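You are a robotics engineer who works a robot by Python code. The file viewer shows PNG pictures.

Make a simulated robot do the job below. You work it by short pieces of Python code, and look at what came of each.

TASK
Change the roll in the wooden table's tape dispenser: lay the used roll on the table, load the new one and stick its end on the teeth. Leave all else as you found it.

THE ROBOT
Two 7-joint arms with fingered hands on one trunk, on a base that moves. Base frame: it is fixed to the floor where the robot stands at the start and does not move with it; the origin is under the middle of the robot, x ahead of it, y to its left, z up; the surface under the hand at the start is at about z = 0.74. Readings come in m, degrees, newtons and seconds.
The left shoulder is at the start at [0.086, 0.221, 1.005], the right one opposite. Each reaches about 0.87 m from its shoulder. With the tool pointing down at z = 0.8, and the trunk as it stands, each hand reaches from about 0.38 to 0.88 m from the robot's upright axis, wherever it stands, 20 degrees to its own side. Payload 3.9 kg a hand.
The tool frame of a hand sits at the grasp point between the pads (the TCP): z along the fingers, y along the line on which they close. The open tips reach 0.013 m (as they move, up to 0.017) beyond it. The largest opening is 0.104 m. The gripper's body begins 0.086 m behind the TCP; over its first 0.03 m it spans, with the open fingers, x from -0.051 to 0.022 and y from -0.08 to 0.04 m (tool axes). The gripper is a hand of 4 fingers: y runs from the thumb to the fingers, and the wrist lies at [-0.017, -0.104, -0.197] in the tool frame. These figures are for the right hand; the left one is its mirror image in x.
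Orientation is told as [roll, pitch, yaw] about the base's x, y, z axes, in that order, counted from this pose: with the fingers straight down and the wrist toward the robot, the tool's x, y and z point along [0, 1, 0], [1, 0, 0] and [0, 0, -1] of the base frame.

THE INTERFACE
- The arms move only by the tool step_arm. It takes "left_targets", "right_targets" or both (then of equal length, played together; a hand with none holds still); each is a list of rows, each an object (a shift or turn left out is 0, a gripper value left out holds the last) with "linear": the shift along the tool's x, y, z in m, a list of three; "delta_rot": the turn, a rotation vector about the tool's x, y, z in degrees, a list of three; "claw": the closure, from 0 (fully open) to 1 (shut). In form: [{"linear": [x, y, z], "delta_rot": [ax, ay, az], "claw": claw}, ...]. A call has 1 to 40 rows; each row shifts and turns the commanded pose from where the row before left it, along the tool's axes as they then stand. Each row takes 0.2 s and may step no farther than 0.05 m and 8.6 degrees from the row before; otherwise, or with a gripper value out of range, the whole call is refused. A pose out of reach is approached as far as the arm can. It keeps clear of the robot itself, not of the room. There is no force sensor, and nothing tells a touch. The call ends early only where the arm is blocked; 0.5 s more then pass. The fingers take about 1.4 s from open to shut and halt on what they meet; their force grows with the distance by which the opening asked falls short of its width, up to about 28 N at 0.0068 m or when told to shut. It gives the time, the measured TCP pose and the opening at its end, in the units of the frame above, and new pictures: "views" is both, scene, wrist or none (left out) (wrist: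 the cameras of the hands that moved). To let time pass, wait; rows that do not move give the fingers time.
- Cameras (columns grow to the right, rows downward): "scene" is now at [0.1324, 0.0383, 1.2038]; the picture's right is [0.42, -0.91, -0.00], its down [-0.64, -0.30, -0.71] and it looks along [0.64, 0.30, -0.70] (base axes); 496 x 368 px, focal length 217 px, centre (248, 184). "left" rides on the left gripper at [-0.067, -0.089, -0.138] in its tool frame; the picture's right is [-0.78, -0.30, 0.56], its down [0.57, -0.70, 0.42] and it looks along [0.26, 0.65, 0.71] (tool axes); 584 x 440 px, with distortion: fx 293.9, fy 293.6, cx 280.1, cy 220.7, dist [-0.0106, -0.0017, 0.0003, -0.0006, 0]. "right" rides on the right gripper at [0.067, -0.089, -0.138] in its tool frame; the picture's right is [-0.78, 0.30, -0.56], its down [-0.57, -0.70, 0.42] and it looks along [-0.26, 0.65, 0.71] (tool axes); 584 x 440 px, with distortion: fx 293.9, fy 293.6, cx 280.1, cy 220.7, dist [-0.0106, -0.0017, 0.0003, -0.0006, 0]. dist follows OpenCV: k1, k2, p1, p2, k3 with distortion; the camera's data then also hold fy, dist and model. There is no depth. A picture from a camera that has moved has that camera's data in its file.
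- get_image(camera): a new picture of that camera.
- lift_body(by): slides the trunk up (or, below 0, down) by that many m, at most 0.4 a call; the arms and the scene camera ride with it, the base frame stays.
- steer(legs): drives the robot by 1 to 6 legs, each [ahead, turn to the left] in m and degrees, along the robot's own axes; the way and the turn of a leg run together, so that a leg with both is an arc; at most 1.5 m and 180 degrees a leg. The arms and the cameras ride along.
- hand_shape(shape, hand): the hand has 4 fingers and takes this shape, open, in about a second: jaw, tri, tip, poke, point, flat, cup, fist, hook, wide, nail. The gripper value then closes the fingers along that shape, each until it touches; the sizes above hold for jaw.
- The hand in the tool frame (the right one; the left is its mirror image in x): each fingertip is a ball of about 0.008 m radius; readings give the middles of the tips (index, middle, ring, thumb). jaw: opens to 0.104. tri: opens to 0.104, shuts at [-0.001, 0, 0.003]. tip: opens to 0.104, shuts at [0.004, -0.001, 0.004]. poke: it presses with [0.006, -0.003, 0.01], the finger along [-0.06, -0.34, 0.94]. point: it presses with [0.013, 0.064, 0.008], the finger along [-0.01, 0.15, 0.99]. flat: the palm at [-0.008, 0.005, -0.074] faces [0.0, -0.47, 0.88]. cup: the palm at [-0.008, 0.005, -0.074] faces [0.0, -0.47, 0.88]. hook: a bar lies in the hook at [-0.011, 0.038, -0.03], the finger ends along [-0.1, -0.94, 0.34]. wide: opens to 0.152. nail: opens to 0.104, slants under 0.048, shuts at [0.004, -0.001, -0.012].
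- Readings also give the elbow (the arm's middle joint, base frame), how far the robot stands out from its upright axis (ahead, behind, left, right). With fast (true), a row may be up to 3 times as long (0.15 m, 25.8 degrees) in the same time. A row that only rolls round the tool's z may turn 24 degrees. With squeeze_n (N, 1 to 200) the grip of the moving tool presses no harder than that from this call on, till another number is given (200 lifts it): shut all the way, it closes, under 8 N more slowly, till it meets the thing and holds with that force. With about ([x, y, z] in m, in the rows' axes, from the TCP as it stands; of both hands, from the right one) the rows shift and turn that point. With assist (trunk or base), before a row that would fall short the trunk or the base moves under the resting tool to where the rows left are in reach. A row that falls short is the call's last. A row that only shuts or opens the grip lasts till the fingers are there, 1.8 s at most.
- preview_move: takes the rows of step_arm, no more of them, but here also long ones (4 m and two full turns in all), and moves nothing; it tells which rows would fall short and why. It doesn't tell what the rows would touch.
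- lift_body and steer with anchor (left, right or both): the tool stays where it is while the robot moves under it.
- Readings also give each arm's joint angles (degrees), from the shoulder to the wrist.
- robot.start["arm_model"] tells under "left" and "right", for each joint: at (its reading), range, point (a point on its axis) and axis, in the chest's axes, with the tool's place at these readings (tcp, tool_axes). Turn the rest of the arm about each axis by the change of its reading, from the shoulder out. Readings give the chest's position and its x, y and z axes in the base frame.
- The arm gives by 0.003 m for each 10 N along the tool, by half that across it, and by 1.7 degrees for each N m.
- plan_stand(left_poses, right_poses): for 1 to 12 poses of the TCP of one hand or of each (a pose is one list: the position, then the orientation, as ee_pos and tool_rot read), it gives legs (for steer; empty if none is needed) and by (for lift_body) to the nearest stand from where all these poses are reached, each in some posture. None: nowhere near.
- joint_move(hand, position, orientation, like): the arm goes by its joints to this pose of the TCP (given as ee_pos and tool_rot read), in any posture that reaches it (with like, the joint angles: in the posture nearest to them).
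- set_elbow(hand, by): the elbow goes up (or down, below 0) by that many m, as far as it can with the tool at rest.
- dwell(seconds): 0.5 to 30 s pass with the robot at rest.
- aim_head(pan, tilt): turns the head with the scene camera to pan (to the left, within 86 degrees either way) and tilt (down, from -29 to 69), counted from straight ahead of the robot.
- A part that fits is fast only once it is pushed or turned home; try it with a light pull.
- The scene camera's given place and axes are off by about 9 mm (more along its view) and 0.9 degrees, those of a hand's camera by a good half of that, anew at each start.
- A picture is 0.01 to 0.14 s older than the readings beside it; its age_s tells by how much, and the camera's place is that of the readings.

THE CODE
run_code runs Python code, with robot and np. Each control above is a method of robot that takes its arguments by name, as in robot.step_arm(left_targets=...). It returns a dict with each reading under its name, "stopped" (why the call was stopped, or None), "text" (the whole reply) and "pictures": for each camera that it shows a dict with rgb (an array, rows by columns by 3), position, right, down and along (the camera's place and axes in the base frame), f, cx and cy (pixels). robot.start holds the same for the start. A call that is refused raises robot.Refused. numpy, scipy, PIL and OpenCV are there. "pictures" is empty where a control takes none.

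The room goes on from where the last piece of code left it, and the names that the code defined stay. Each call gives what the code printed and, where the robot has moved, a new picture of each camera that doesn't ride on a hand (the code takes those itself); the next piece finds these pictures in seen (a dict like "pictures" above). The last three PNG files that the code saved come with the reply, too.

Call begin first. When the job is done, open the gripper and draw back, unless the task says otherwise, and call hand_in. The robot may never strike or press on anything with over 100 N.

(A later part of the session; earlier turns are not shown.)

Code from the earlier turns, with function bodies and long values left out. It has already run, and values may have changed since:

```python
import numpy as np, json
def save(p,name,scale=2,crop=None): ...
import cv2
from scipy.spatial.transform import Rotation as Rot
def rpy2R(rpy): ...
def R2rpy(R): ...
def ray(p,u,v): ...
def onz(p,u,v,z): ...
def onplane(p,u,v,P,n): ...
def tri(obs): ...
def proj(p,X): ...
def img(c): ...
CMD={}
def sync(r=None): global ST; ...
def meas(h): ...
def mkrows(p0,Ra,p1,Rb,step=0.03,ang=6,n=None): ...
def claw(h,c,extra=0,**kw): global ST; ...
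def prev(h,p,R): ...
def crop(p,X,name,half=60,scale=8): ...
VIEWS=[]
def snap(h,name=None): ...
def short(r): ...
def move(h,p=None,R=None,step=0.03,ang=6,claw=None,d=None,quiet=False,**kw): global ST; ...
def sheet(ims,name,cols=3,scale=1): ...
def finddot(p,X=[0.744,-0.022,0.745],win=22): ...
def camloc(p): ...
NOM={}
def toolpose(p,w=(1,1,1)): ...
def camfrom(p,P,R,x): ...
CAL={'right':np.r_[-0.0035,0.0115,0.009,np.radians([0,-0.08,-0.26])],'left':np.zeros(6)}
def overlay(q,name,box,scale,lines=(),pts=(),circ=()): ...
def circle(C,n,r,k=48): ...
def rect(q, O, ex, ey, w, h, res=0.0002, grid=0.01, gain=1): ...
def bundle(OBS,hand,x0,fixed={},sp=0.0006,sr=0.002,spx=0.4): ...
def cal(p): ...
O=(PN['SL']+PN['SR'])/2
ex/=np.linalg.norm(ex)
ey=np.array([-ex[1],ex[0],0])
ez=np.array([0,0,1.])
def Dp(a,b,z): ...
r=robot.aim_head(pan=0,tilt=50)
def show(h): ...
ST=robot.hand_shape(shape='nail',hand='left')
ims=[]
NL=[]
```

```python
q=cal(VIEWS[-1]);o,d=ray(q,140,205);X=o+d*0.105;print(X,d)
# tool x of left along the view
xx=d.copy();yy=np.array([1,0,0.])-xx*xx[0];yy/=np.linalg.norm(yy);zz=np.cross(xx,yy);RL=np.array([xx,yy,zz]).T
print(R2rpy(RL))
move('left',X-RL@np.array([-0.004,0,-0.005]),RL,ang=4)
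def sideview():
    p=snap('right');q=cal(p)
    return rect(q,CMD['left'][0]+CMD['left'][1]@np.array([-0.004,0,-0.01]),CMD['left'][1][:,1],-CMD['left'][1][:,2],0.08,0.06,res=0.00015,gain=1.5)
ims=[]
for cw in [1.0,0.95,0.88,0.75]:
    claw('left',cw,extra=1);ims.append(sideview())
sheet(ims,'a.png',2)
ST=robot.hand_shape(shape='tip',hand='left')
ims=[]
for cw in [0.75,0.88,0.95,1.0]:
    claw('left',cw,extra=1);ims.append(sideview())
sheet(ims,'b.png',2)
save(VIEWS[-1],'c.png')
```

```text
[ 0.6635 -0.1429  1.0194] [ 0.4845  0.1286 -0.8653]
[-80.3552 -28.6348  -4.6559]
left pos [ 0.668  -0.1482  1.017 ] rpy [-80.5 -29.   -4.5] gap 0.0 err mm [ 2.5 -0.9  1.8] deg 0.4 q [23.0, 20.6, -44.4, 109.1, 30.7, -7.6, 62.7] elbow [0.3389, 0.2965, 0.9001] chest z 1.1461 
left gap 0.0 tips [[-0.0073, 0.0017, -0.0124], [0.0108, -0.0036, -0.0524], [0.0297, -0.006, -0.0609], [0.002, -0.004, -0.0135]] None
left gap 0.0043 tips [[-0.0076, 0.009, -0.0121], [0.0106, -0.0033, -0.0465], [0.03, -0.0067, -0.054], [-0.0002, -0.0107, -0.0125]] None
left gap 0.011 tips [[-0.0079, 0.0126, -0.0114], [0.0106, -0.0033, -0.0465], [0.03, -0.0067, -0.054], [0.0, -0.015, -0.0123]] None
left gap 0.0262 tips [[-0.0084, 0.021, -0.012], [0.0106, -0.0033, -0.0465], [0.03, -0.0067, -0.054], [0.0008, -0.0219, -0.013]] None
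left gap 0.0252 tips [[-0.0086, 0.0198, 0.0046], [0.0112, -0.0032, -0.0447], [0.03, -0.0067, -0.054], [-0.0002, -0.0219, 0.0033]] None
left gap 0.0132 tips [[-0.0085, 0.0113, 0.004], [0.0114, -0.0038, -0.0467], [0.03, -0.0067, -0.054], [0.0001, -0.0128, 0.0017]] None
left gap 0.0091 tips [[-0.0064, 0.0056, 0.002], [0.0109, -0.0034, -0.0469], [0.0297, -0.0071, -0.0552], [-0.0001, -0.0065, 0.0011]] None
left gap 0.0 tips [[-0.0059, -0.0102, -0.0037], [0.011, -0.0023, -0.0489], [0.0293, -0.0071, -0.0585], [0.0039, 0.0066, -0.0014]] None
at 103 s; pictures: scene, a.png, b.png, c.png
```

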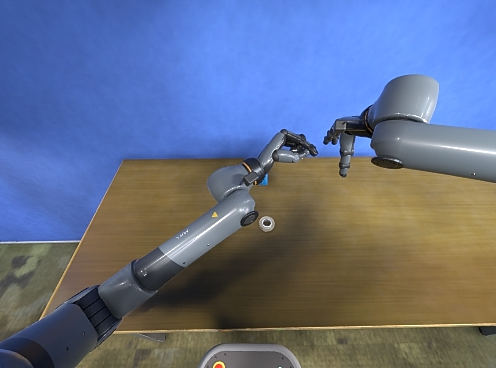

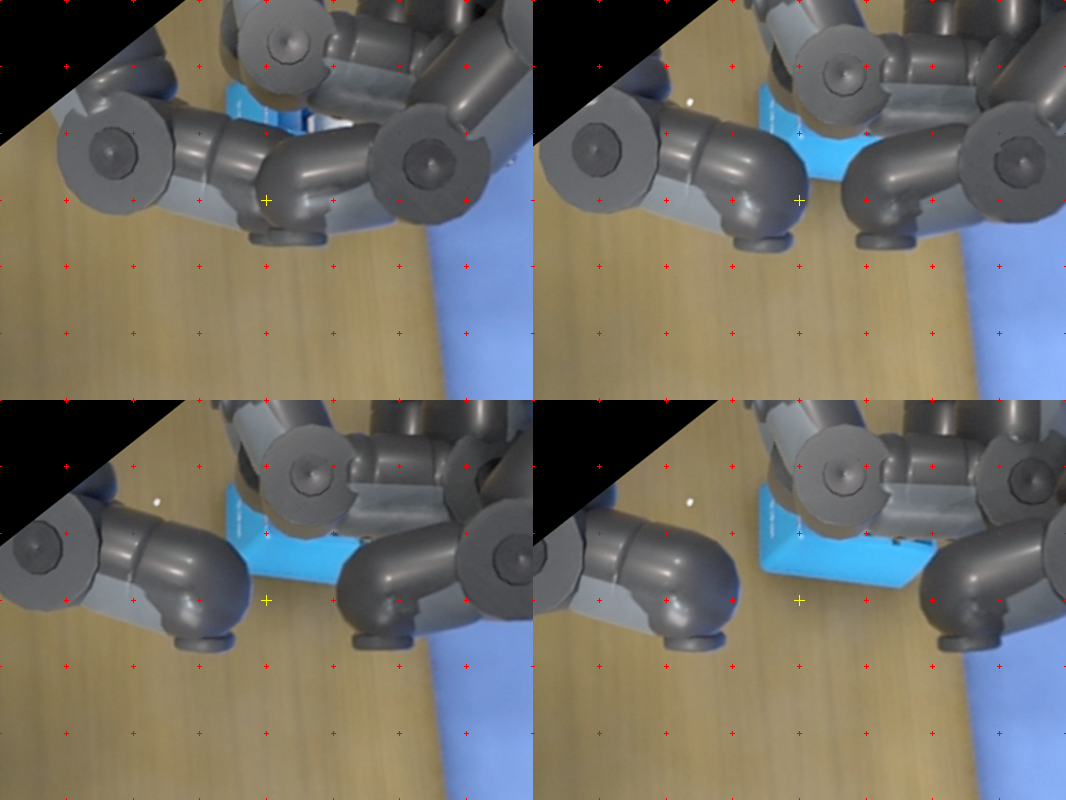

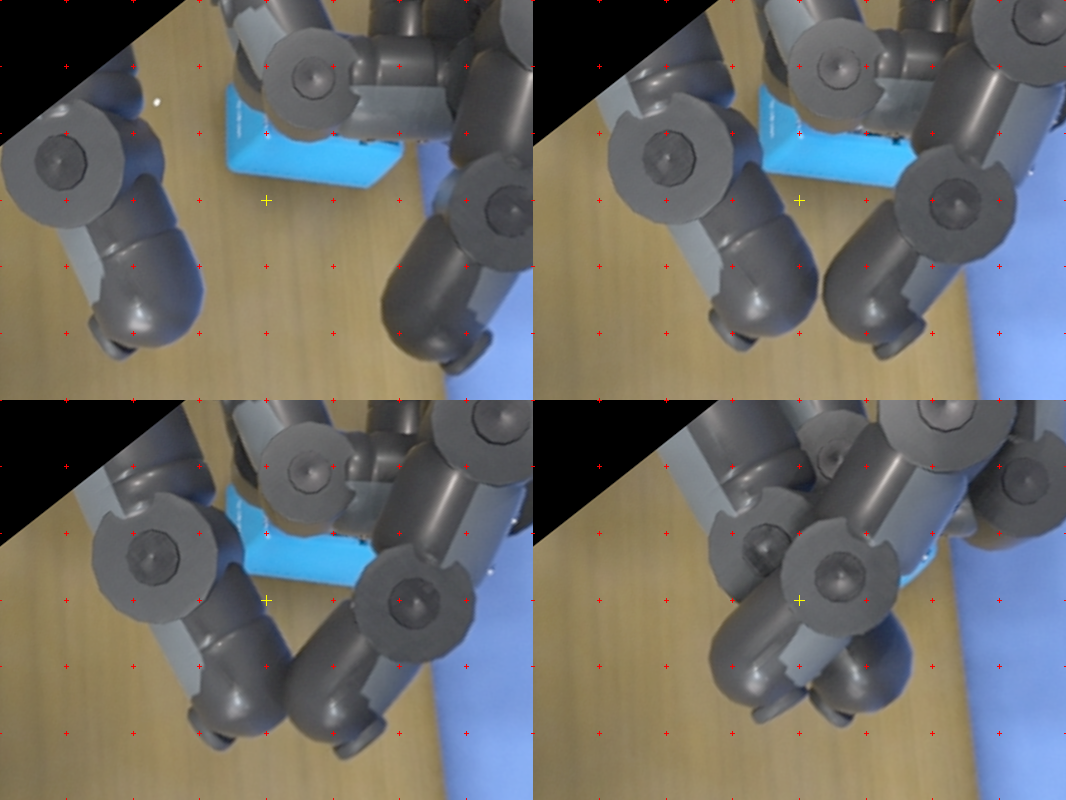

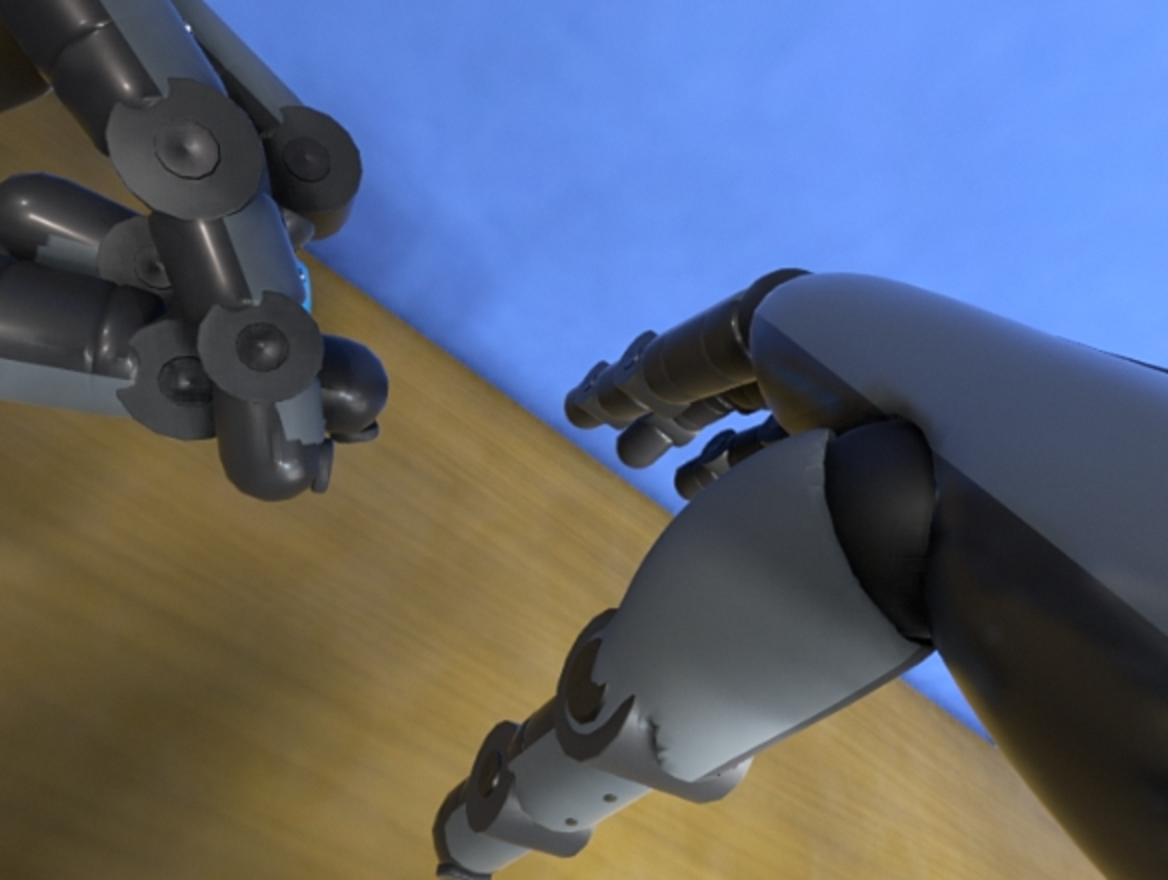

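```python
claw('left',0.5,squeeze_n=5)
move('left',[0.66,0.0,1.01],[-60,-10,0],ang=4)
move('left',[0.64,0.16,0.95],[0,0,0],ang=5)
ZT=0.7425
for i,(u,v) in [(0,(110,10)),(0,(300,160)),(5,(20,91)),(5,(300,157)),(6,(100,138)),(6,(350,58))]:
    print(onz(cal(VIEWS[i]),u,v,ZT))
def hp(m):
    g=m.astype(np.float32).mean(2);return cv2.GaussianBlur(g,(0,0),1.5)-cv2.GaussianBlur(g,(0,0),6)
for xw in np.arange(0.89,0.97,0.005):
    ms=[hp(rect(cal(VIEWS[i]),[xw,-0.13,0.88],[0,-1,0],[0,0,1],0.14,0.10,res=0.001,grid=0)) for i in [2,4,7,12,5]]
    M=np.array([m[10:-10,10:-10].ravel() for m in ms]);C=np.corrcoef(M)
    print(round(xw,3),np.round(C[np.triu_indices(5,1)],2))
```

```text
left gap 0.0517 tips [[-0.0101, 0.0333, 0.0043], [0.0115, -0.0037, -0.0459], [0.0297, -0.0074, -0.0534], [0.0001, -0.0341, 0.0039]] None
left pos [ 0.659  -0.0013  1.0111] rpy [-59.9 -10.2   0.2] gap 0.0518 err mm [-1.  -1.3  1.1] deg 0.31 q [15.7, 39.8, -29.5, 131.8, 33.0, -43.3, 76.9] elbow [0.3034, 0.3901, 0.9348] chest z 1.1479 
left pos [0.6414 0.1595 0.9514] rpy [-0.2  0.  -0.1] gap 0.0518 err mm [ 1.4 -0.5  1.4] deg 0.22 q [33.8, 63.9, -38.1, 136.9, 39.6, -87.1, 67.2] elbow [0.3474, 0.458, 1.055] chest z 1.1483 
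[0.9429 0.0708 0.7425]
[ 0.9495 -0.1349  0.7425]
[0.945  0.0126 0.7425]
[ 0.9502 -0.2657  0.7425]
[ 0.9454 -0.1353  0.7425]
[ 0.9743 -0.7705  0.7425]
0.89 [-0.08  0.04  0.05 -0.01  0.24 -0.01 -0.01 -0.09  0.02  0.02]
0.895 [-0.06  0.01  0.06 -0.01  0.27 -0.   -0.01 -0.1   0.02  0.02]
0.9 [-0.05  0.    0.06 -0.01  0.24  0.   -0.01 -0.1   0.03  0.01]
0.905 [-0.03 -0.02  0.07 -0.    0.17  0.01  0.   -0.09  0.03  0.01]
0.91 [-0.02 -0.04  0.08 -0.    0.06 -0.    0.01 -0.07  0.03  0.01]
0.915 [-0.02 -0.04  0.08 -0.   -0.03 -0.02  0.01 -0.01  0.03  0.01]
0.92 [-0.01 -0.05  0.07 -0.   -0.07 -0.03  0.01  0.05  0.04  0.01]
0.925 [-0.02 -0.06  0.07 -0.   -0.07 -0.03  0.01  0.05  0.04  0.01]
0.93 [-0.03 -0.06  0.06  0.   -0.04 -0.02  0.    0.03  0.05  0.01]
0.935 [-0.02 -0.06  0.05  0.    0.   -0.    0.    0.03  0.05  0.02]
0.94 [ 0.   -0.05  0.04  0.    0.03  0.02  0.01  0.03  0.05  0.02]
0.945 [ 0.04 -0.04  0.03  0.    0.03  0.03  0.01  0.05  0.05  0.02]
0.95 [ 0.11 -0.02  0.02  0.    0.02  0.04  0.01  0.1   0.05  0.02]
0.955 [ 0.2  -0.01  0.01  0.    0.01  0.06  0.01  0.14  0.06  0.02]
0.96 [ 0.26  0.   -0.01 -0.    0.01  0.07  0.01  0.16  0.06  0.01]
0.965 [ 0.3   0.01 -0.03 -0.    0.01  0.07  0.01  0.15  0.06  0.  ]
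at 109 s; pictures: scene
```

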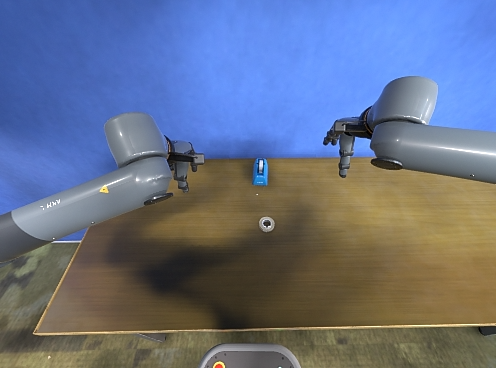

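```python
def ztop(a): return 0.790+a*0.107
def disp_lines():
    L=[]
    L.append(([Dp(a,b,ztop(a)) for a,b in [(-0.054,-0.0115),(0.0255,-0.0115),(0.0255,0.0115),(-0.054,0.0115),(-0.054,-0.0115)]],'yellow'))
    for s in (1,-1): L.append(([Dp(a,s*b,ztop(a)) for a,b in [(-0.003,0.0115),(-0.003,0.0156),(0.003,0.0156),(0.003,0.0115)]],'yellow'))
    L.append(([Dp(-0.0615,b,0.7845) for b in (-0.0115,0.0115)],'lime'))
    return L
def boxat(q,X,half):
    u,v=proj(q,X)[0];u=int(round(u));v=int(round(v));return (u-half,v-half,u+half,v+half)
def ov(i,X,lines,half=50,scale=6,pts=()):
    q=cal(VIEWS[i]);return np.array(overlay(q,None,boxat(q,X,half),scale,lines=lines,pts=pts))
zc=0.776;rr=0.0212
L=disp_lines()+[(circle(Dp(0,b,zc),ey,rr),'red') for b in (0.005,-0.007)]+[(circle(Dp(0,b,zc),ey,0.0125),'orange') for b in (0.011,-0.011)]
sheet([ov(i,Dp(-0.01,0,0.785),L,45,7) for i in [0,9,11,6,5,22]],'a.png',3)
```

```text
at 109 s; pictures: a.png
```

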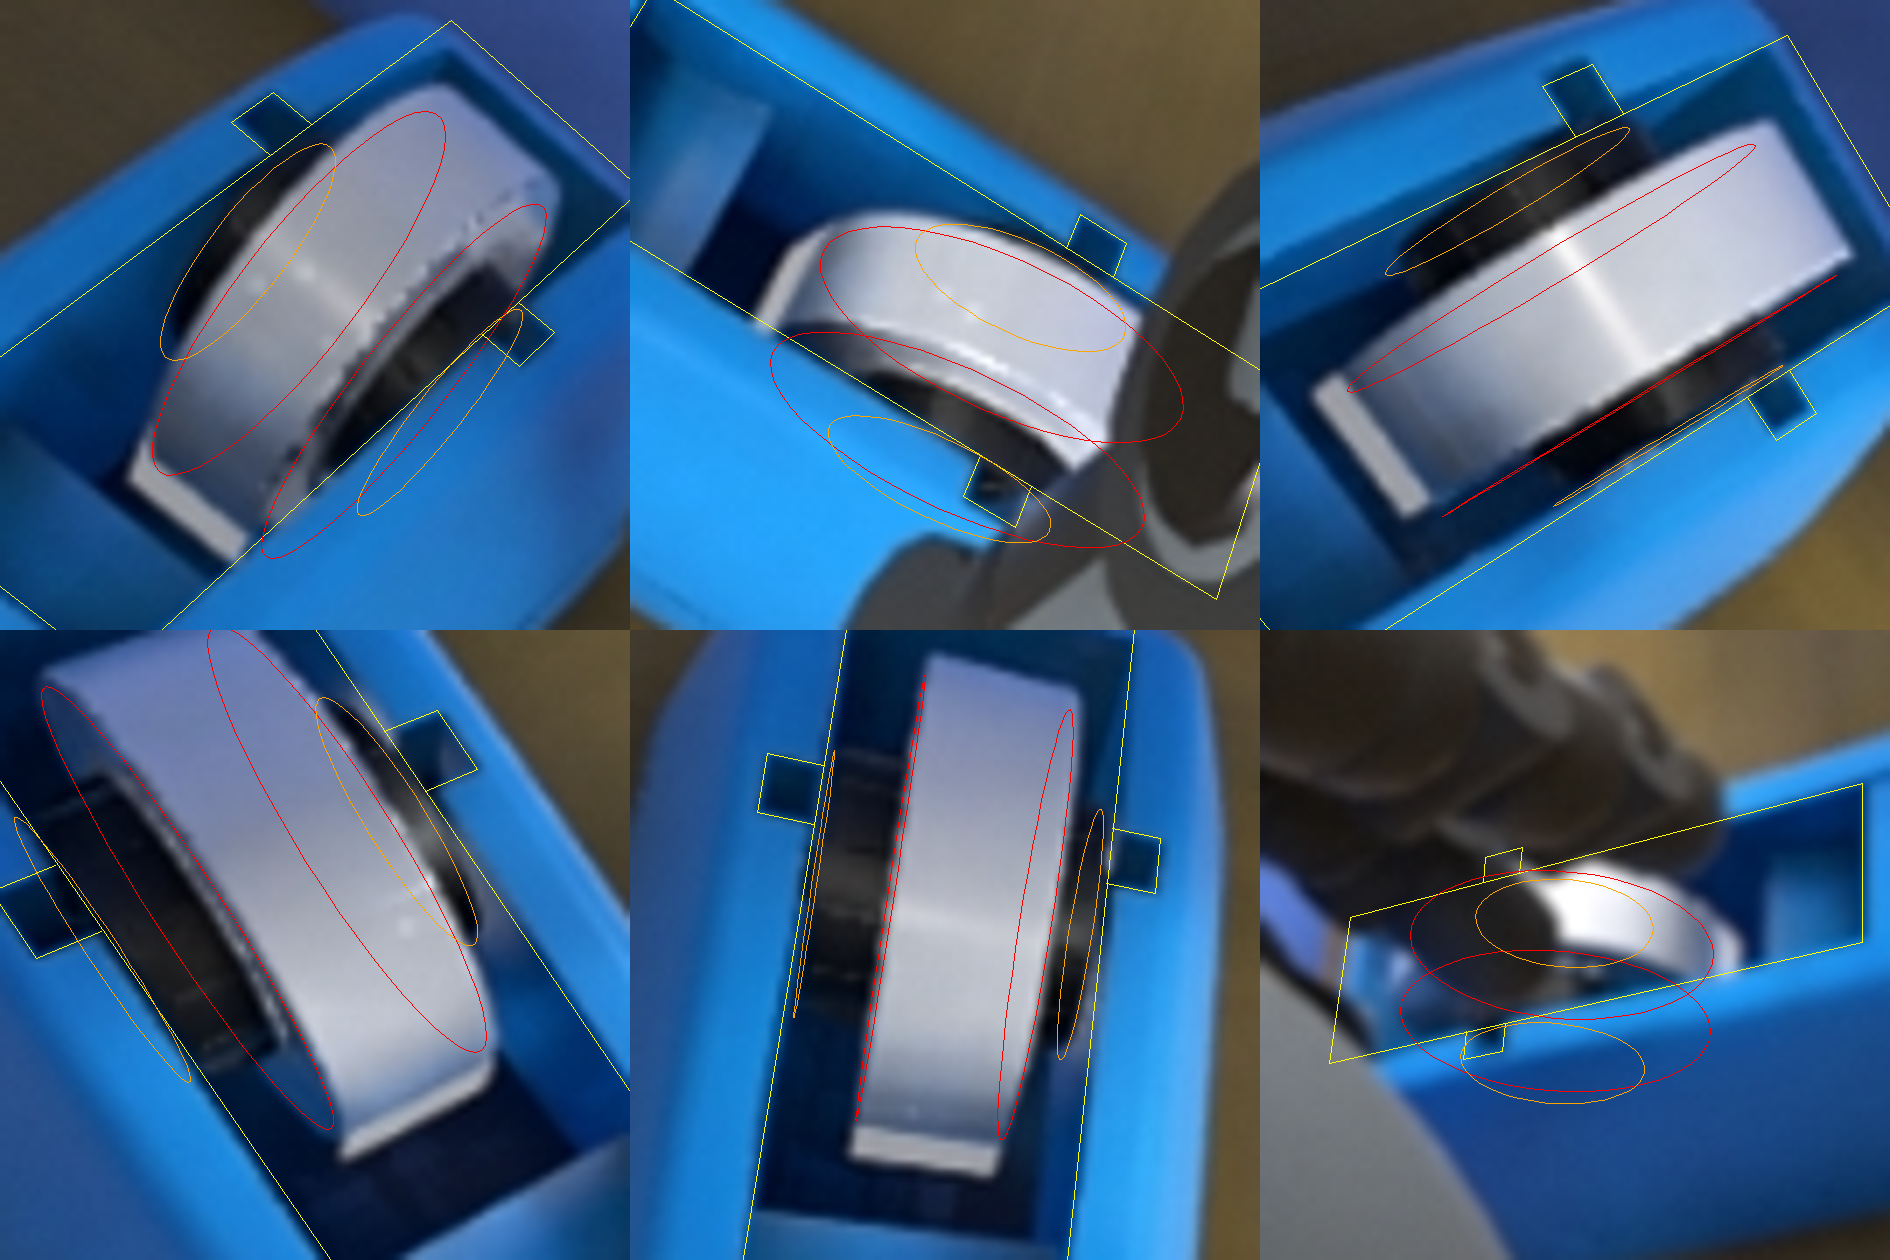

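```python
def ztop(a): return min(0.790+a*0.107,0.790)
zc=0.7788;rr=0.0212
L=disp_lines()+[(circle(Dp(0,b,zc),ey,rr),'red') for b in (0.0053,-0.0067)]+[(circle(Dp(0,b,zc),ey,0.0125),'orange') for b in (0.011,-0.011,0.0053,-0.0067)]
sheet([ov(i,Dp(-0.01,0,0.785),L,45,7) for i in [0,9,11,6,5,3]],'a.png',3)
```

```text
at 109 s; pictures: a.png
```

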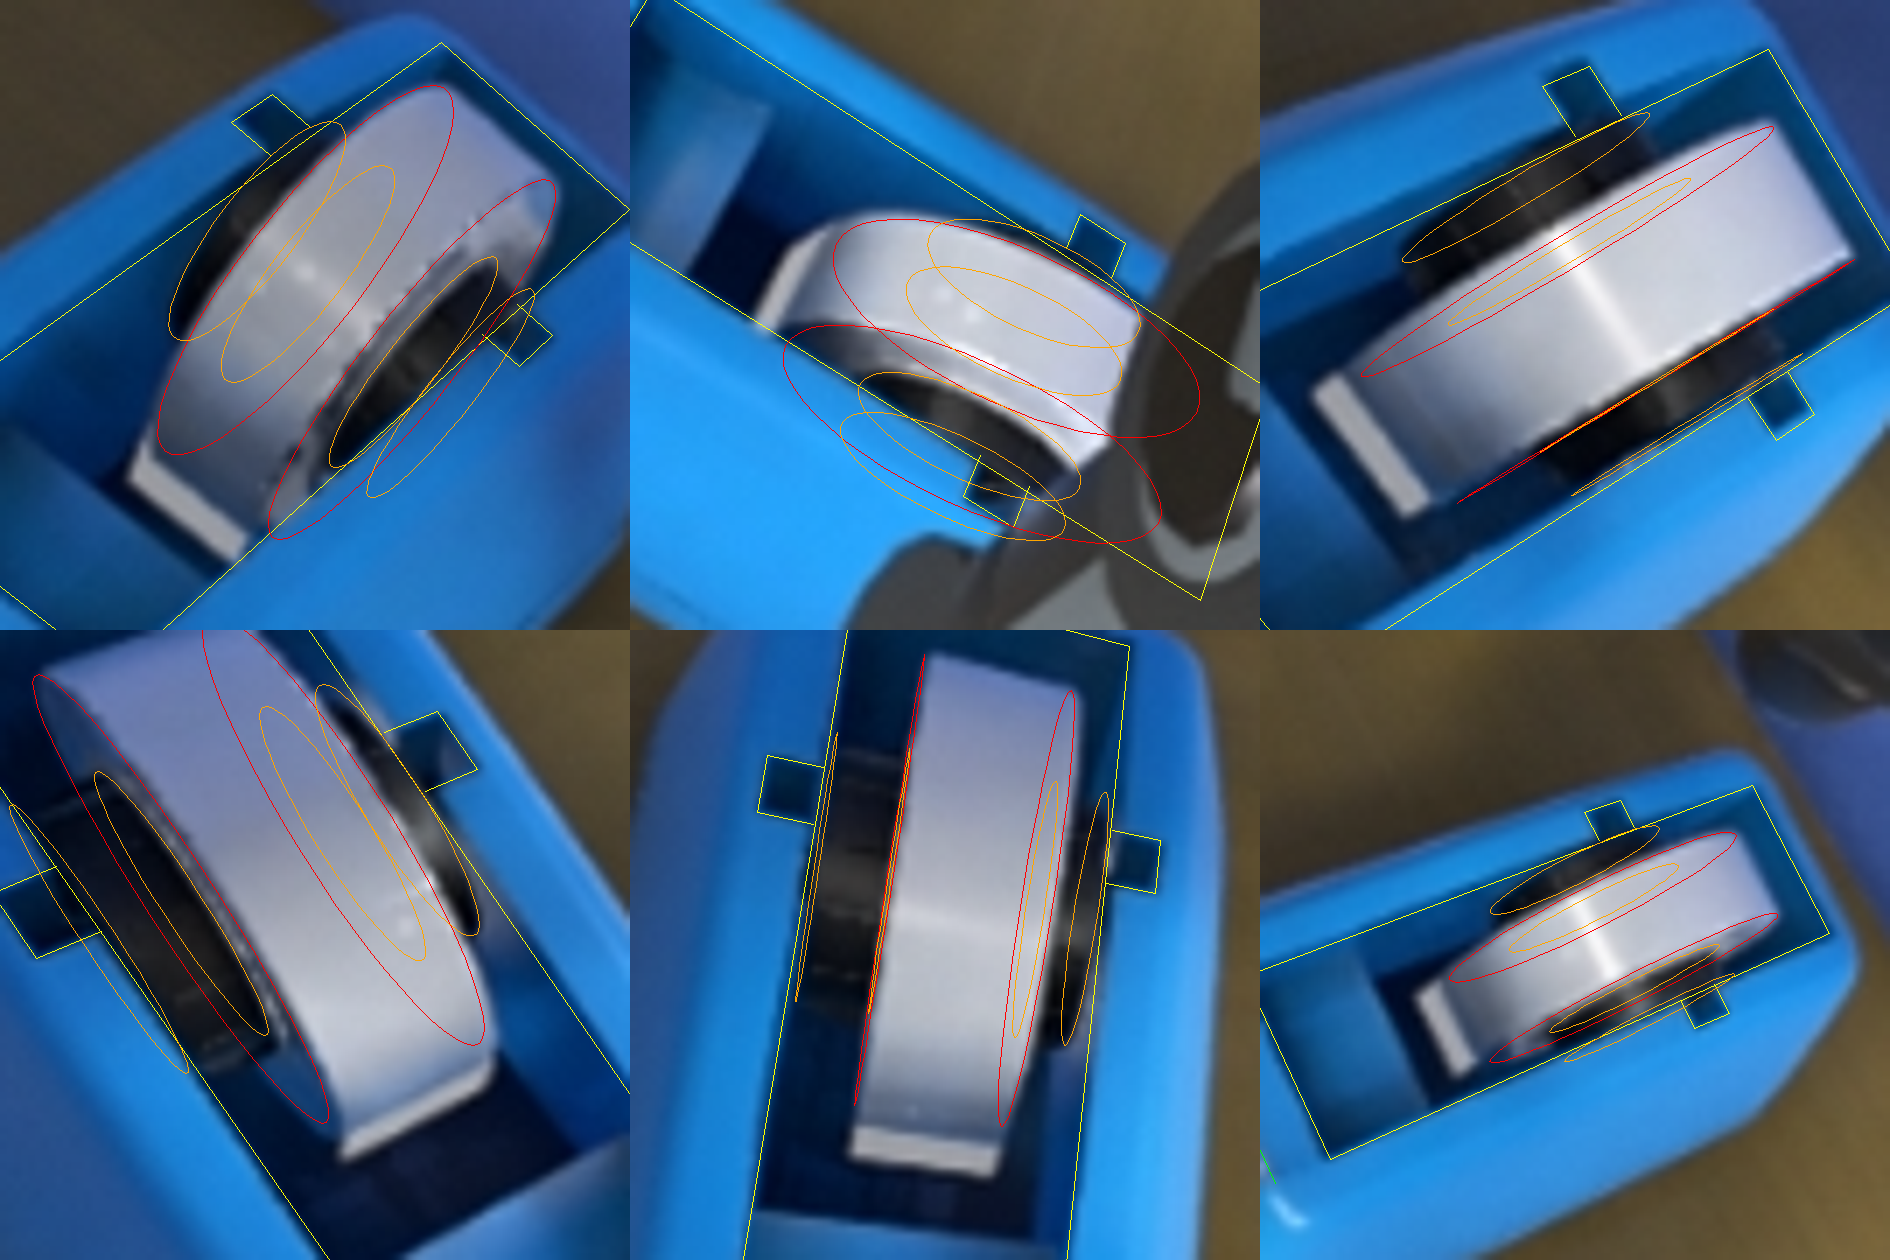

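```python
def unit(v): v=np.array(v,float);return v/np.linalg.norm(v)
def frame(w,a):
    w=unit(w);a=np.array(a,float);a=unit(a-w*(a@w));return np.array([np.cross(w,a),w,a]).T
def pinchpose(h,C,w,a,l=None,mid=None):
    s=-1 if h=='left' else 1
    if l is None: l=[s*0.0085,0.0275,0.0015]
    if mid is None: mid=[s*0.0043,-0.0008,0.003]
    R=frame(w,a)@frame(l,[0,0,1]).T
    return np.array(C)-R@np.array(mid),R
def tipsW(h,cmd=False):
    P,R=CMD[h] if cmd else meas(h);return np.array([P+R@np.array(t) for t in ST[h+'_fingertips']])
def inD(X): X=np.atleast_2d(X)-np.array([O[0],O[1],0]);return np.stack([X@ex,X@ey,X[:,2]],1)
def lookpose(h,T,dirn,dist,px,up):
    # tool pose so that T is seen at pixel px, along world direction dirn; tool -z as near 'up' as possible
    c,Rc=NOM[h];c=c+CAL[h][:3]
    dt=unit(Rc@np.array([(px[0]-280.1)/293.9,(px[1]-220.7)/293.6,1]))
    R=frame(dirn,up)@frame(dt,[0,-0.47,-0.88]).T
    return np.array(T)-unit(dirn)*dist-R@c,R
claw('left',0.81,squeeze_n=5)
ap=unit(-ez+0.2*ex)
P,R=pinchpose('left',Dp(0,-0.0007,0.84),-ey,ap);print(P,R2rpy(R))
prev('left',P,R)
move('left',P+[-0.06,0.06,0.05],R)
move('left',P,R)
print(inD(tipsW('left')))
ST=robot.hand_shape(shape='fist',hand='right')
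prev('right',[0.74,-0.14,0.80],[0,-25,0])
```

```text
left gap 0.0174 tips [[-0.0077, 0.0174, 0.0042], [0.0115, -0.0037, -0.0459], [0.0297, -0.0074, -0.0534], [0.0003, -0.019, 0.0027]] None
[ 0.866  -0.0401  0.8438] [  9.9791  -6.1234 -77.0482]
every row is in reach
left fingertips at the last pose, as now bent (base frame): [[0.864, -0.06, 0.842], [0.868, -0.032, 0.892], [0.884, -0.024, 0.903], [0.863, -0.023, 0.841]]
left pos [0.8074 0.0188 0.8957] rpy [ 10.3  -6.2 -76.9] gap 0.0189 err mm [ 1.4 -1.1  1.9] deg 0.38 q [59.6, 37.6, -50.3, 81.7, 82.5, -55.4, -35.6] elbow [0.4697, 0.3313, 1.0612] chest z 1.1483 
left pos [ 0.8665 -0.0404  0.8456] rpy [ 10.2  -6.2 -77. ] gap 0.0189 err mm [ 0.5 -0.3  1.8] deg 0.24 q [70.3, 14.8, -50.7, 42.6, 87.0, -52.4, -53.5] elbow [0.4978, 0.2068, 1.0752] chest z 1.1483 
[[ 0.0027 -0.0194  0.842 ]
 [ 0.0049  0.0075  0.8918]
 [ 0.0194  0.0183  0.9023]
 [-0.0003  0.0177  0.841 ]]
every row is in reach
right fingertips at the last pose, as now bent (base frame): [[0.711, -0.131, 0.846], [0.71, -0.15, 0.846], [0.705, -0.169, 0.846], [0.748, -0.116, 0.825]]
at 117 s; pictures: scene
```

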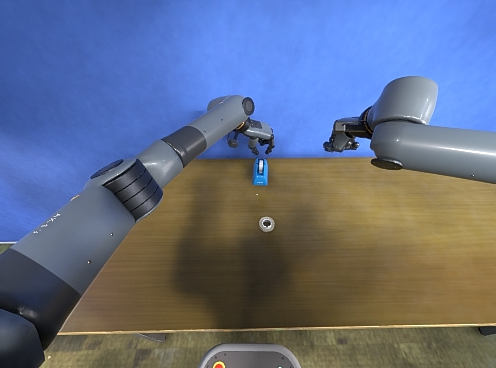

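```python
def campose(h,C,rpy):
    R=rpy2R(rpy) if np.ndim(rpy)==1 else rpy
    return np.array(C)-R@(NOM[h][0]+CAL[h][:3]),R
Pw,Rw=campose('right',[0.715,-0.075,0.885],[0,-22,0]);print(Pw)
prev('right',Pw,Rw)
move('right',Pw+[-0.04,-0.03,0.06],Rw)
move('right',Pw,Rw)
P,R=pinchpose('left',Dp(0,-0.0007,0.812),-ey,ap)
move('left',P,R,step=0.01)
def tipcirc(q,h,col='red',idx=(0,3),r=0.0075): return [(circle(t,t-q['position'],r),col) for t in tipsW(h)[list(idx)]]
def look(h,X,name,half=60,scale=8,lines=None,tips=None):
    p=snap(h);q=cal(p);L=list(lines or [])
    if tips: L+=tipcirc(q,tips)
    im=overlay(q,name,boxat(q,X,half),scale,lines=L);return q
q=look('right',Dp(0,0,0.80),'a.png',70,7,disp_lines(),'left')
q=look('left',Dp(0,0,0.80),'b.png',70,7,disp_lines(),'left')
print(inD(tipsW('left')))
```

```text
[ 0.8343 -0.1378  0.7937]
every row is in reach
right fingertips at the last pose, as now bent (base frame): [[0.808, -0.129, 0.841], [0.807, -0.148, 0.841], [0.802, -0.167, 0.841], [0.844, -0.114, 0.818]]
right pos [ 0.7942 -0.1653  0.8529] rpy [ -0.1 -21.8   0.4] gap 0.0 err mm [-0.1  2.5 -0.8] deg 0.42 q [57.9, 62.9, -84.3, 105.2, 3.5, -50.4, 98.6] elbow [0.4101, -0.4341, 1.1014] chest z 1.1454 
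right pos [ 0.8338 -0.1367  0.7921] rpy [ -0.2 -21.9   0.3] gap 0.0 err mm [-0.5  1.1 -1.6] deg 0.31 q [55.7, 48.9, -85.1, 86.5, -1.7, -45.6, 101.3] elbow [0.4318, -0.3863, 1.0574] chest z 1.1502 
left pos [ 0.8656 -0.0404  0.8176] rpy [ 10.2  -6.2 -76.9] gap 0.0189 err mm [-0.4 -0.3  1.8] deg 0.29 q [69.8, 11.2, -49.9, 36.0, 87.9, -50.7, -58.7] elbow [0.4936, 0.191, 1.07] chest z 1.1501 
[[ 0.0019 -0.0195  0.814 ]
 [ 0.004   0.0074  0.8638]
 [ 0.0184  0.0182  0.8743]
 [-0.0012  0.0177  0.813 ]]
at 121 s; pictures: scene, a.png, b.png
```

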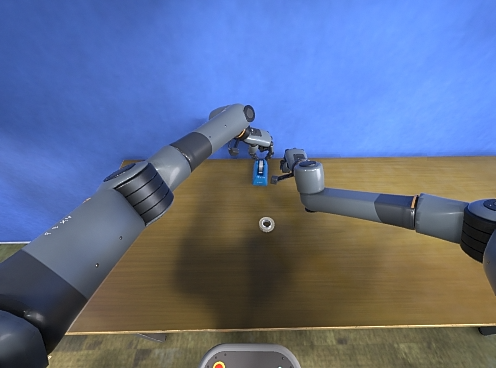

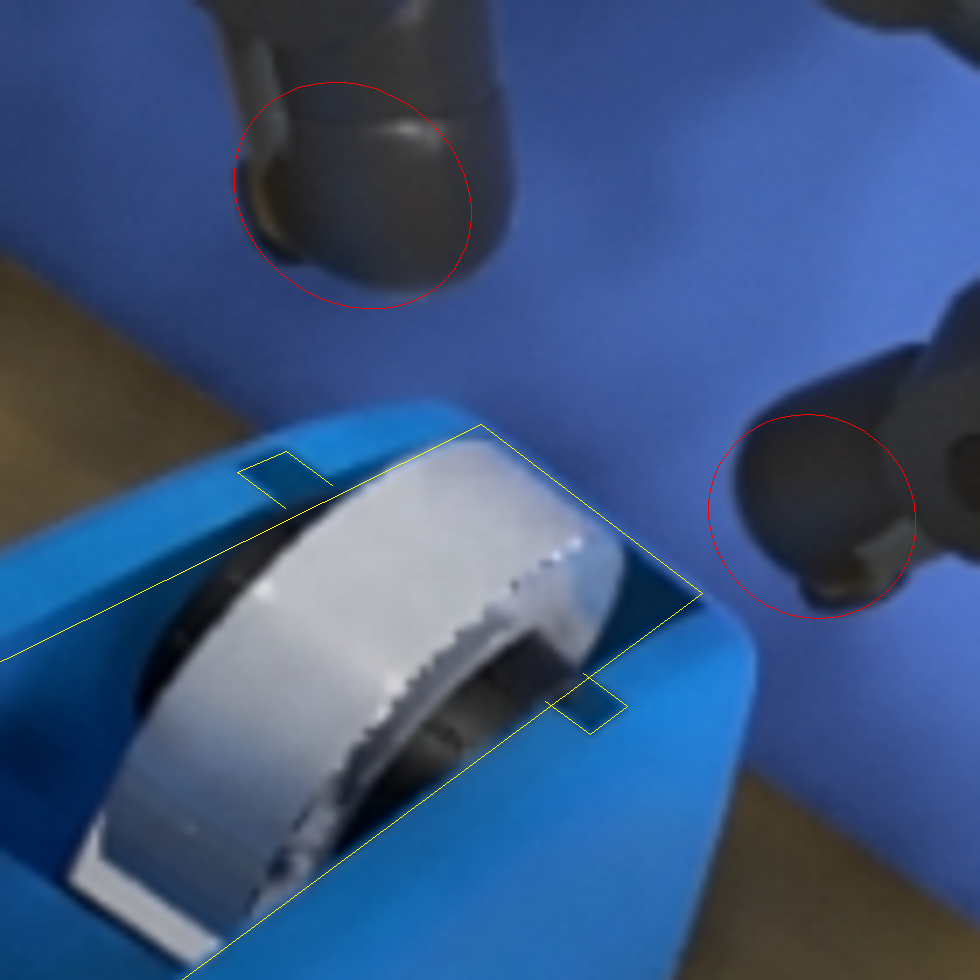

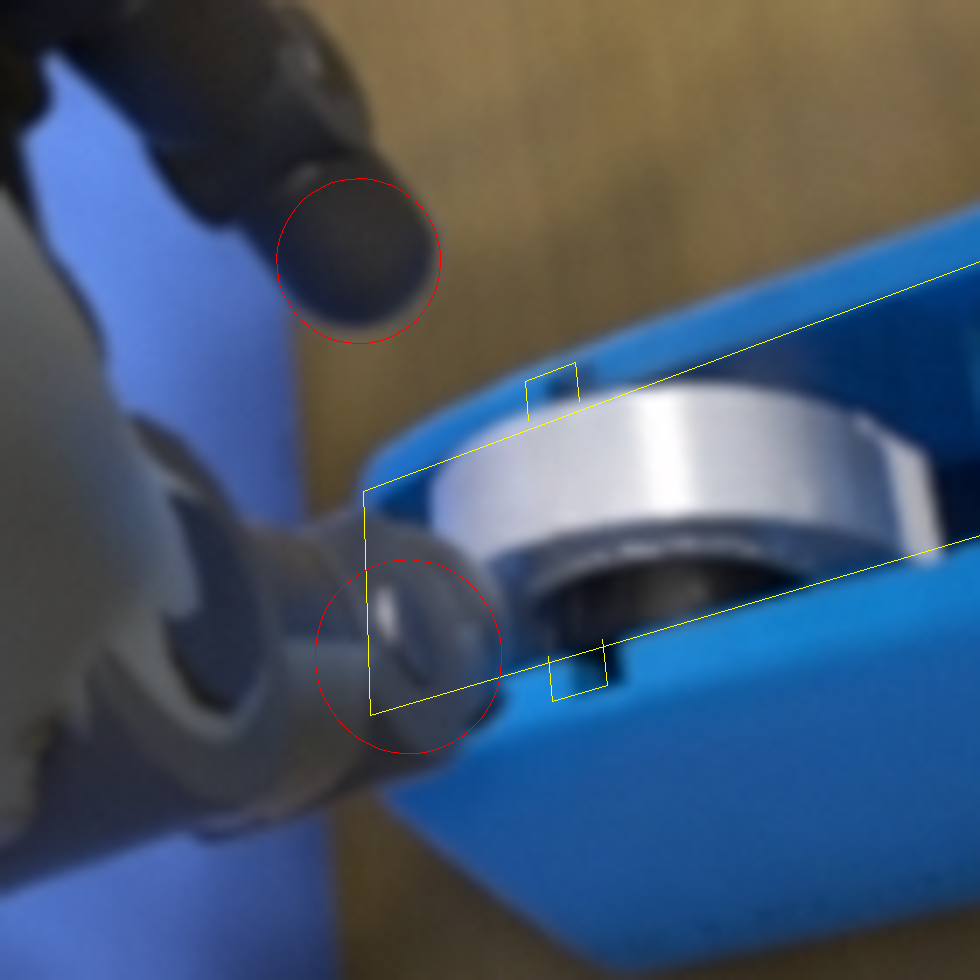

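```python
P,R=pinchpose('left',Dp(-0.002,-0.0003,0.7985),-ey,ap)
move('left',P,R,step=0.005)
q=look('right',Dp(0,0,0.795),'a.png',70,7,disp_lines(),'left')
q=look('left',Dp(0,0,0.795),'b.png',70,7,disp_lines(),'left')
print(inD(tipsW('left')))
```

```text
left pos [ 0.866  -0.0404  0.8047] rpy [ 10.2  -6.2 -76.9] gap 0.0189 err mm [ 2.  -0.9  2.4] deg 0.29 q [70.3, 10.2, -51.1, 33.2, 90.2, -49.7, -61.0] elbow [0.4945, 0.1866, 1.064] chest z 1.1461 
[[ 0.0023 -0.0195  0.8011]
 [ 0.0044  0.0075  0.8509]
 [ 0.0188  0.0183  0.8614]
 [-0.0008  0.0177  0.8001]]
at 122 s; pictures: scene, a.png, b.png
```

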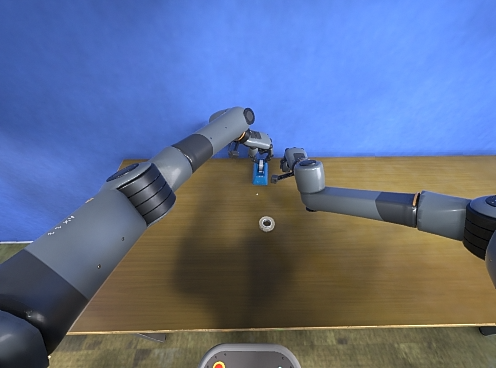

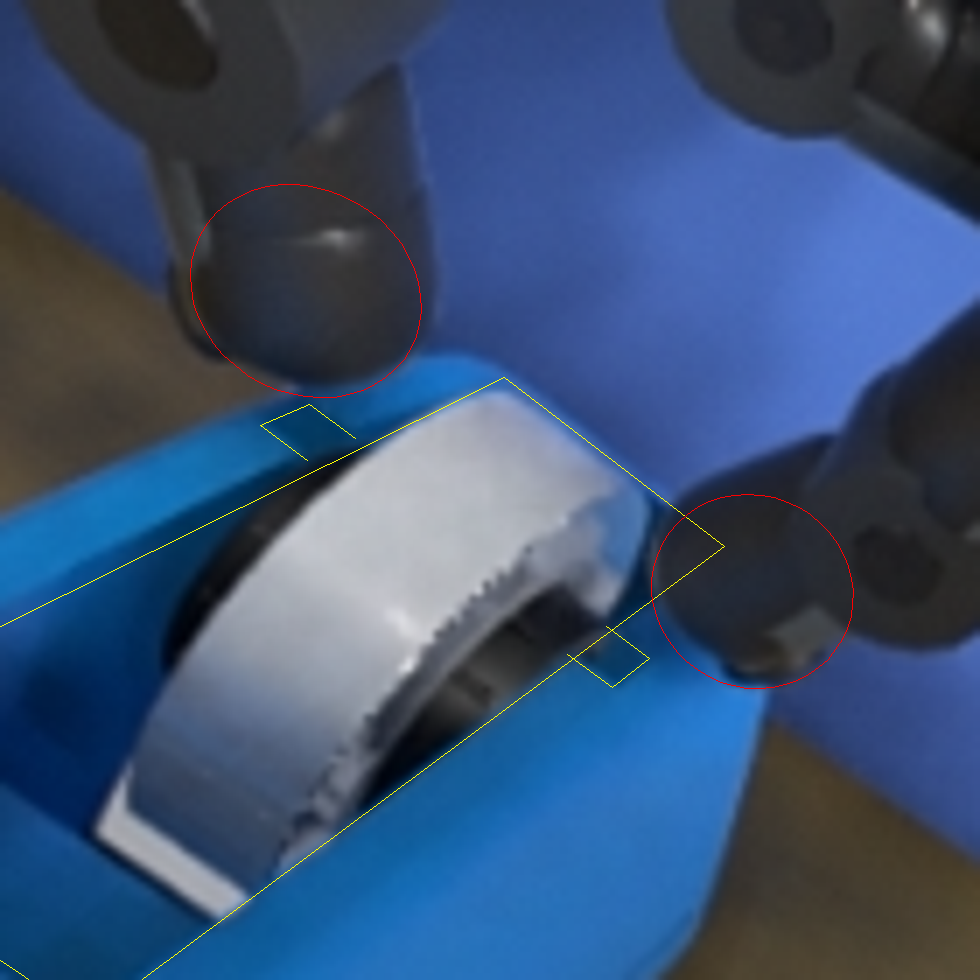

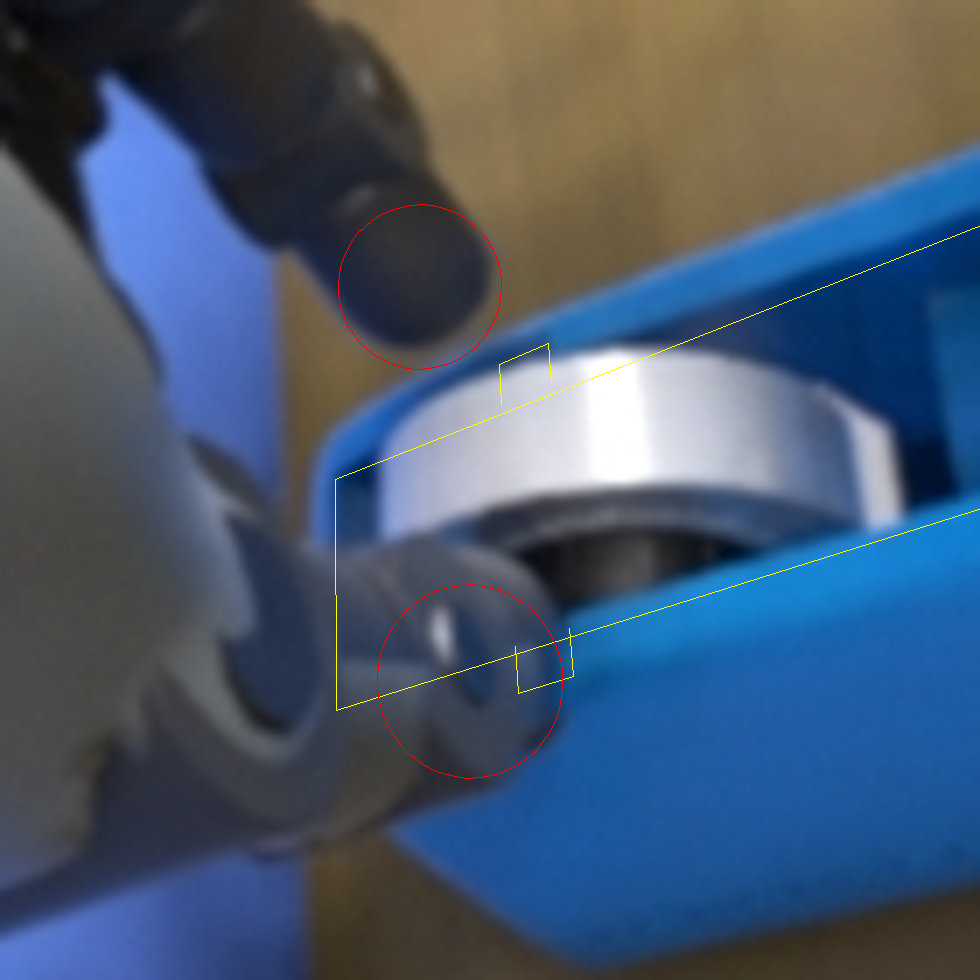

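```python
move('left',d=[-0.001,0.0004,-0.003],step=0.003)
print(inD(tipsW('left'))[[0,3]])
claw('left',1.0,extra=2,squeeze_n=5)
show('left')
print(inD(tipsW('left'))[[0,3]])
q=look('right',Dp(0,0,0.795),'a.png',70,7,disp_lines(),'left')
move('left',d=[0,0,0.006],step=0.003)
q=look('right',Dp(0,0,0.795),'b.png',70,7,disp_lines(),'left')
```

```text
left pos [ 0.8643 -0.0406  0.8004] rpy [ 10.3  -6.2 -76.9] gap 0.0189 err mm [ 1.3 -1.5  1.1] deg 0.38 q [70.0, 10.0, -51.1, 33.1, 90.1, -49.5, -61.2] elbow [0.489, 0.1836, 1.0657] chest z 1.1461 
[[ 0.0006 -0.0198  0.7968]
 [-0.0025  0.0174  0.7958]]
left gap 0.0114 tips [[-0.0077, 0.0092, 0.0028], [0.0113, -0.0032, -0.0535], [0.0299, -0.0066, -0.0615], [0.001, -0.0156, 0.0031]] None
left pos [ 0.8632 -0.0396  0.8009] rpy [ 10.2  -6.1 -76.9] gap 0.0114 err mm [ 0.2 -0.5  1.6] deg 0.28 q [70.0, 10.1, -51.1, 33.2, 90.0, -49.5, -61.1] elbow [0.4942, 0.1839, 1.0636] chest z 1.1461 
[[-0.0032 -0.011   0.7978]
 [-0.002   0.0153  0.7964]]
left pos [ 0.8648 -0.0409  0.8078] rpy [ 10.1  -6.2 -77. ] gap 0.0086 err mm [ 1.8 -1.8  2.5] deg 0.16 q [69.8, 11.1, -51.3, 35.4, 89.5, -49.8, -59.4] elbow [0.4916, 0.1892, 1.067] chest z 1.1461
at 125 s; pictures: scene, a.png, b.png
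```

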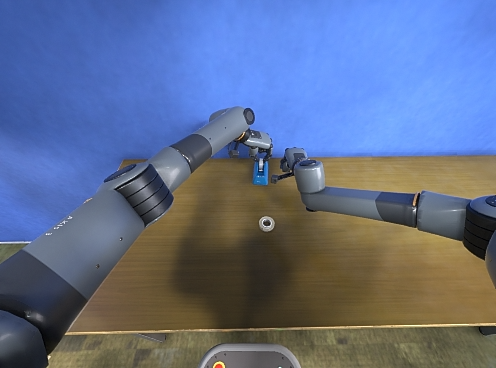

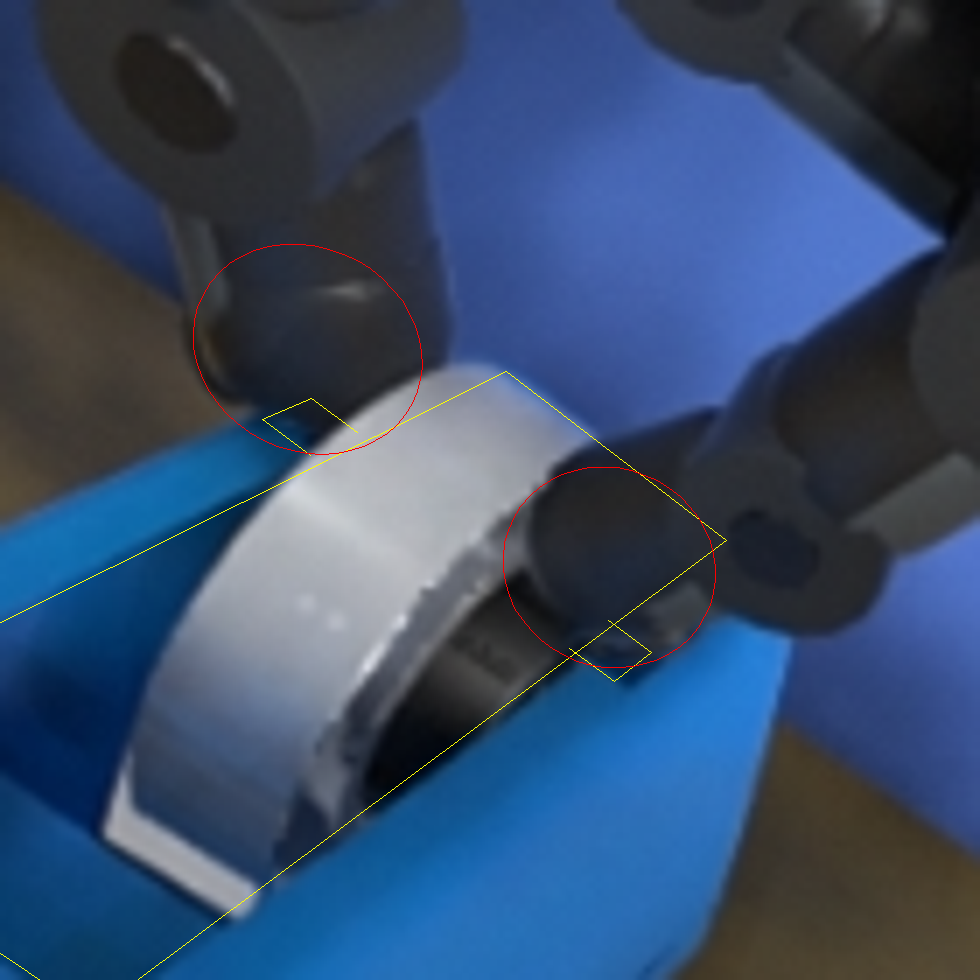

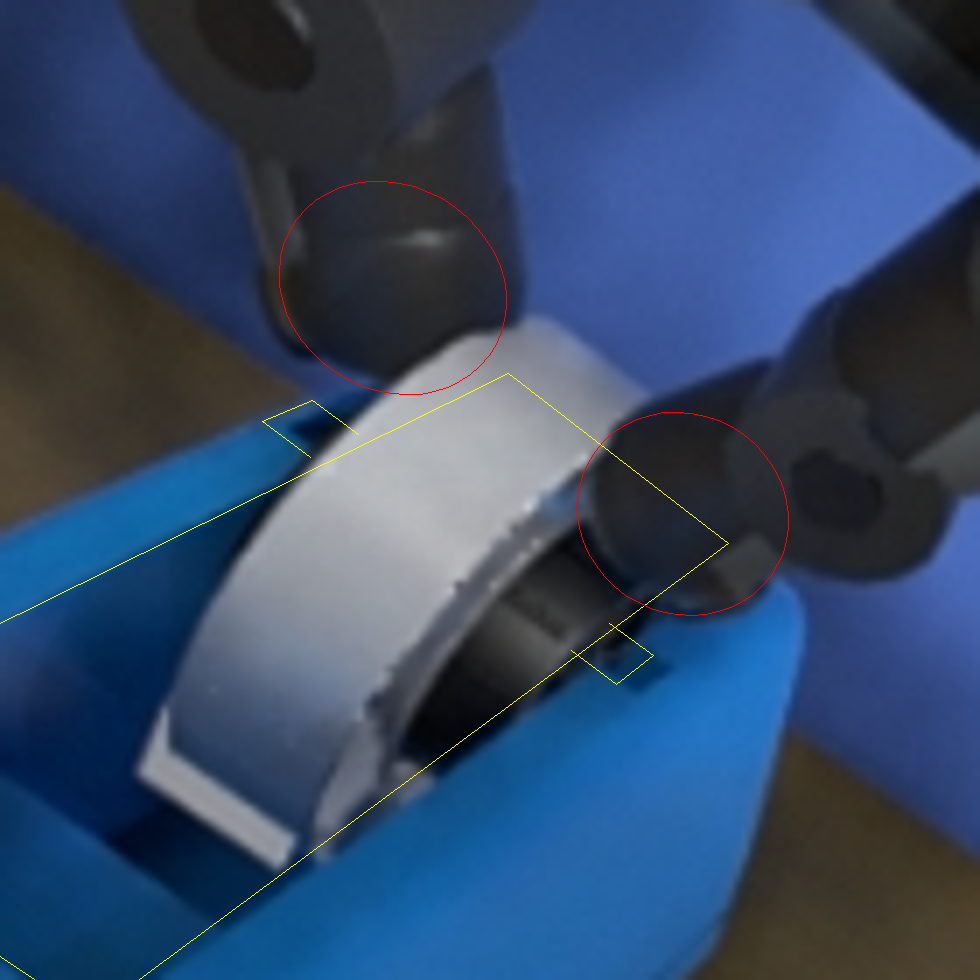

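```python
move('left',d=[0,0,0.006],step=0.003)
print(ST['left_fingertips'])
q=look('right',Dp(-0.01,0,0.785),'a.png',100,5,disp_lines(),'left')
q=look('left',Dp(-0.01,0,0.785),'b.png',80,6,disp_lines(),'left')
```

```text
left pos [ 0.8647 -0.0411  0.813 ] rpy [ 10.1  -6.2 -77. ] gap 0.0072 err mm [ 1.7 -2.   1.7] deg 0.16 q [69.6, 12.1, -51.5, 37.5, 88.9, -50.0, -57.9] elbow [0.4925, 0.1944, 1.0652] chest z 1.1461 
[[-0.0075, 0.0098, 0.0034], [0.0103, -0.0031, -0.0518], [0.0295, -0.006, -0.06], [0.0012, -0.0144, 0.0028]]
at 126 s; pictures: scene, a.png, b.png
```

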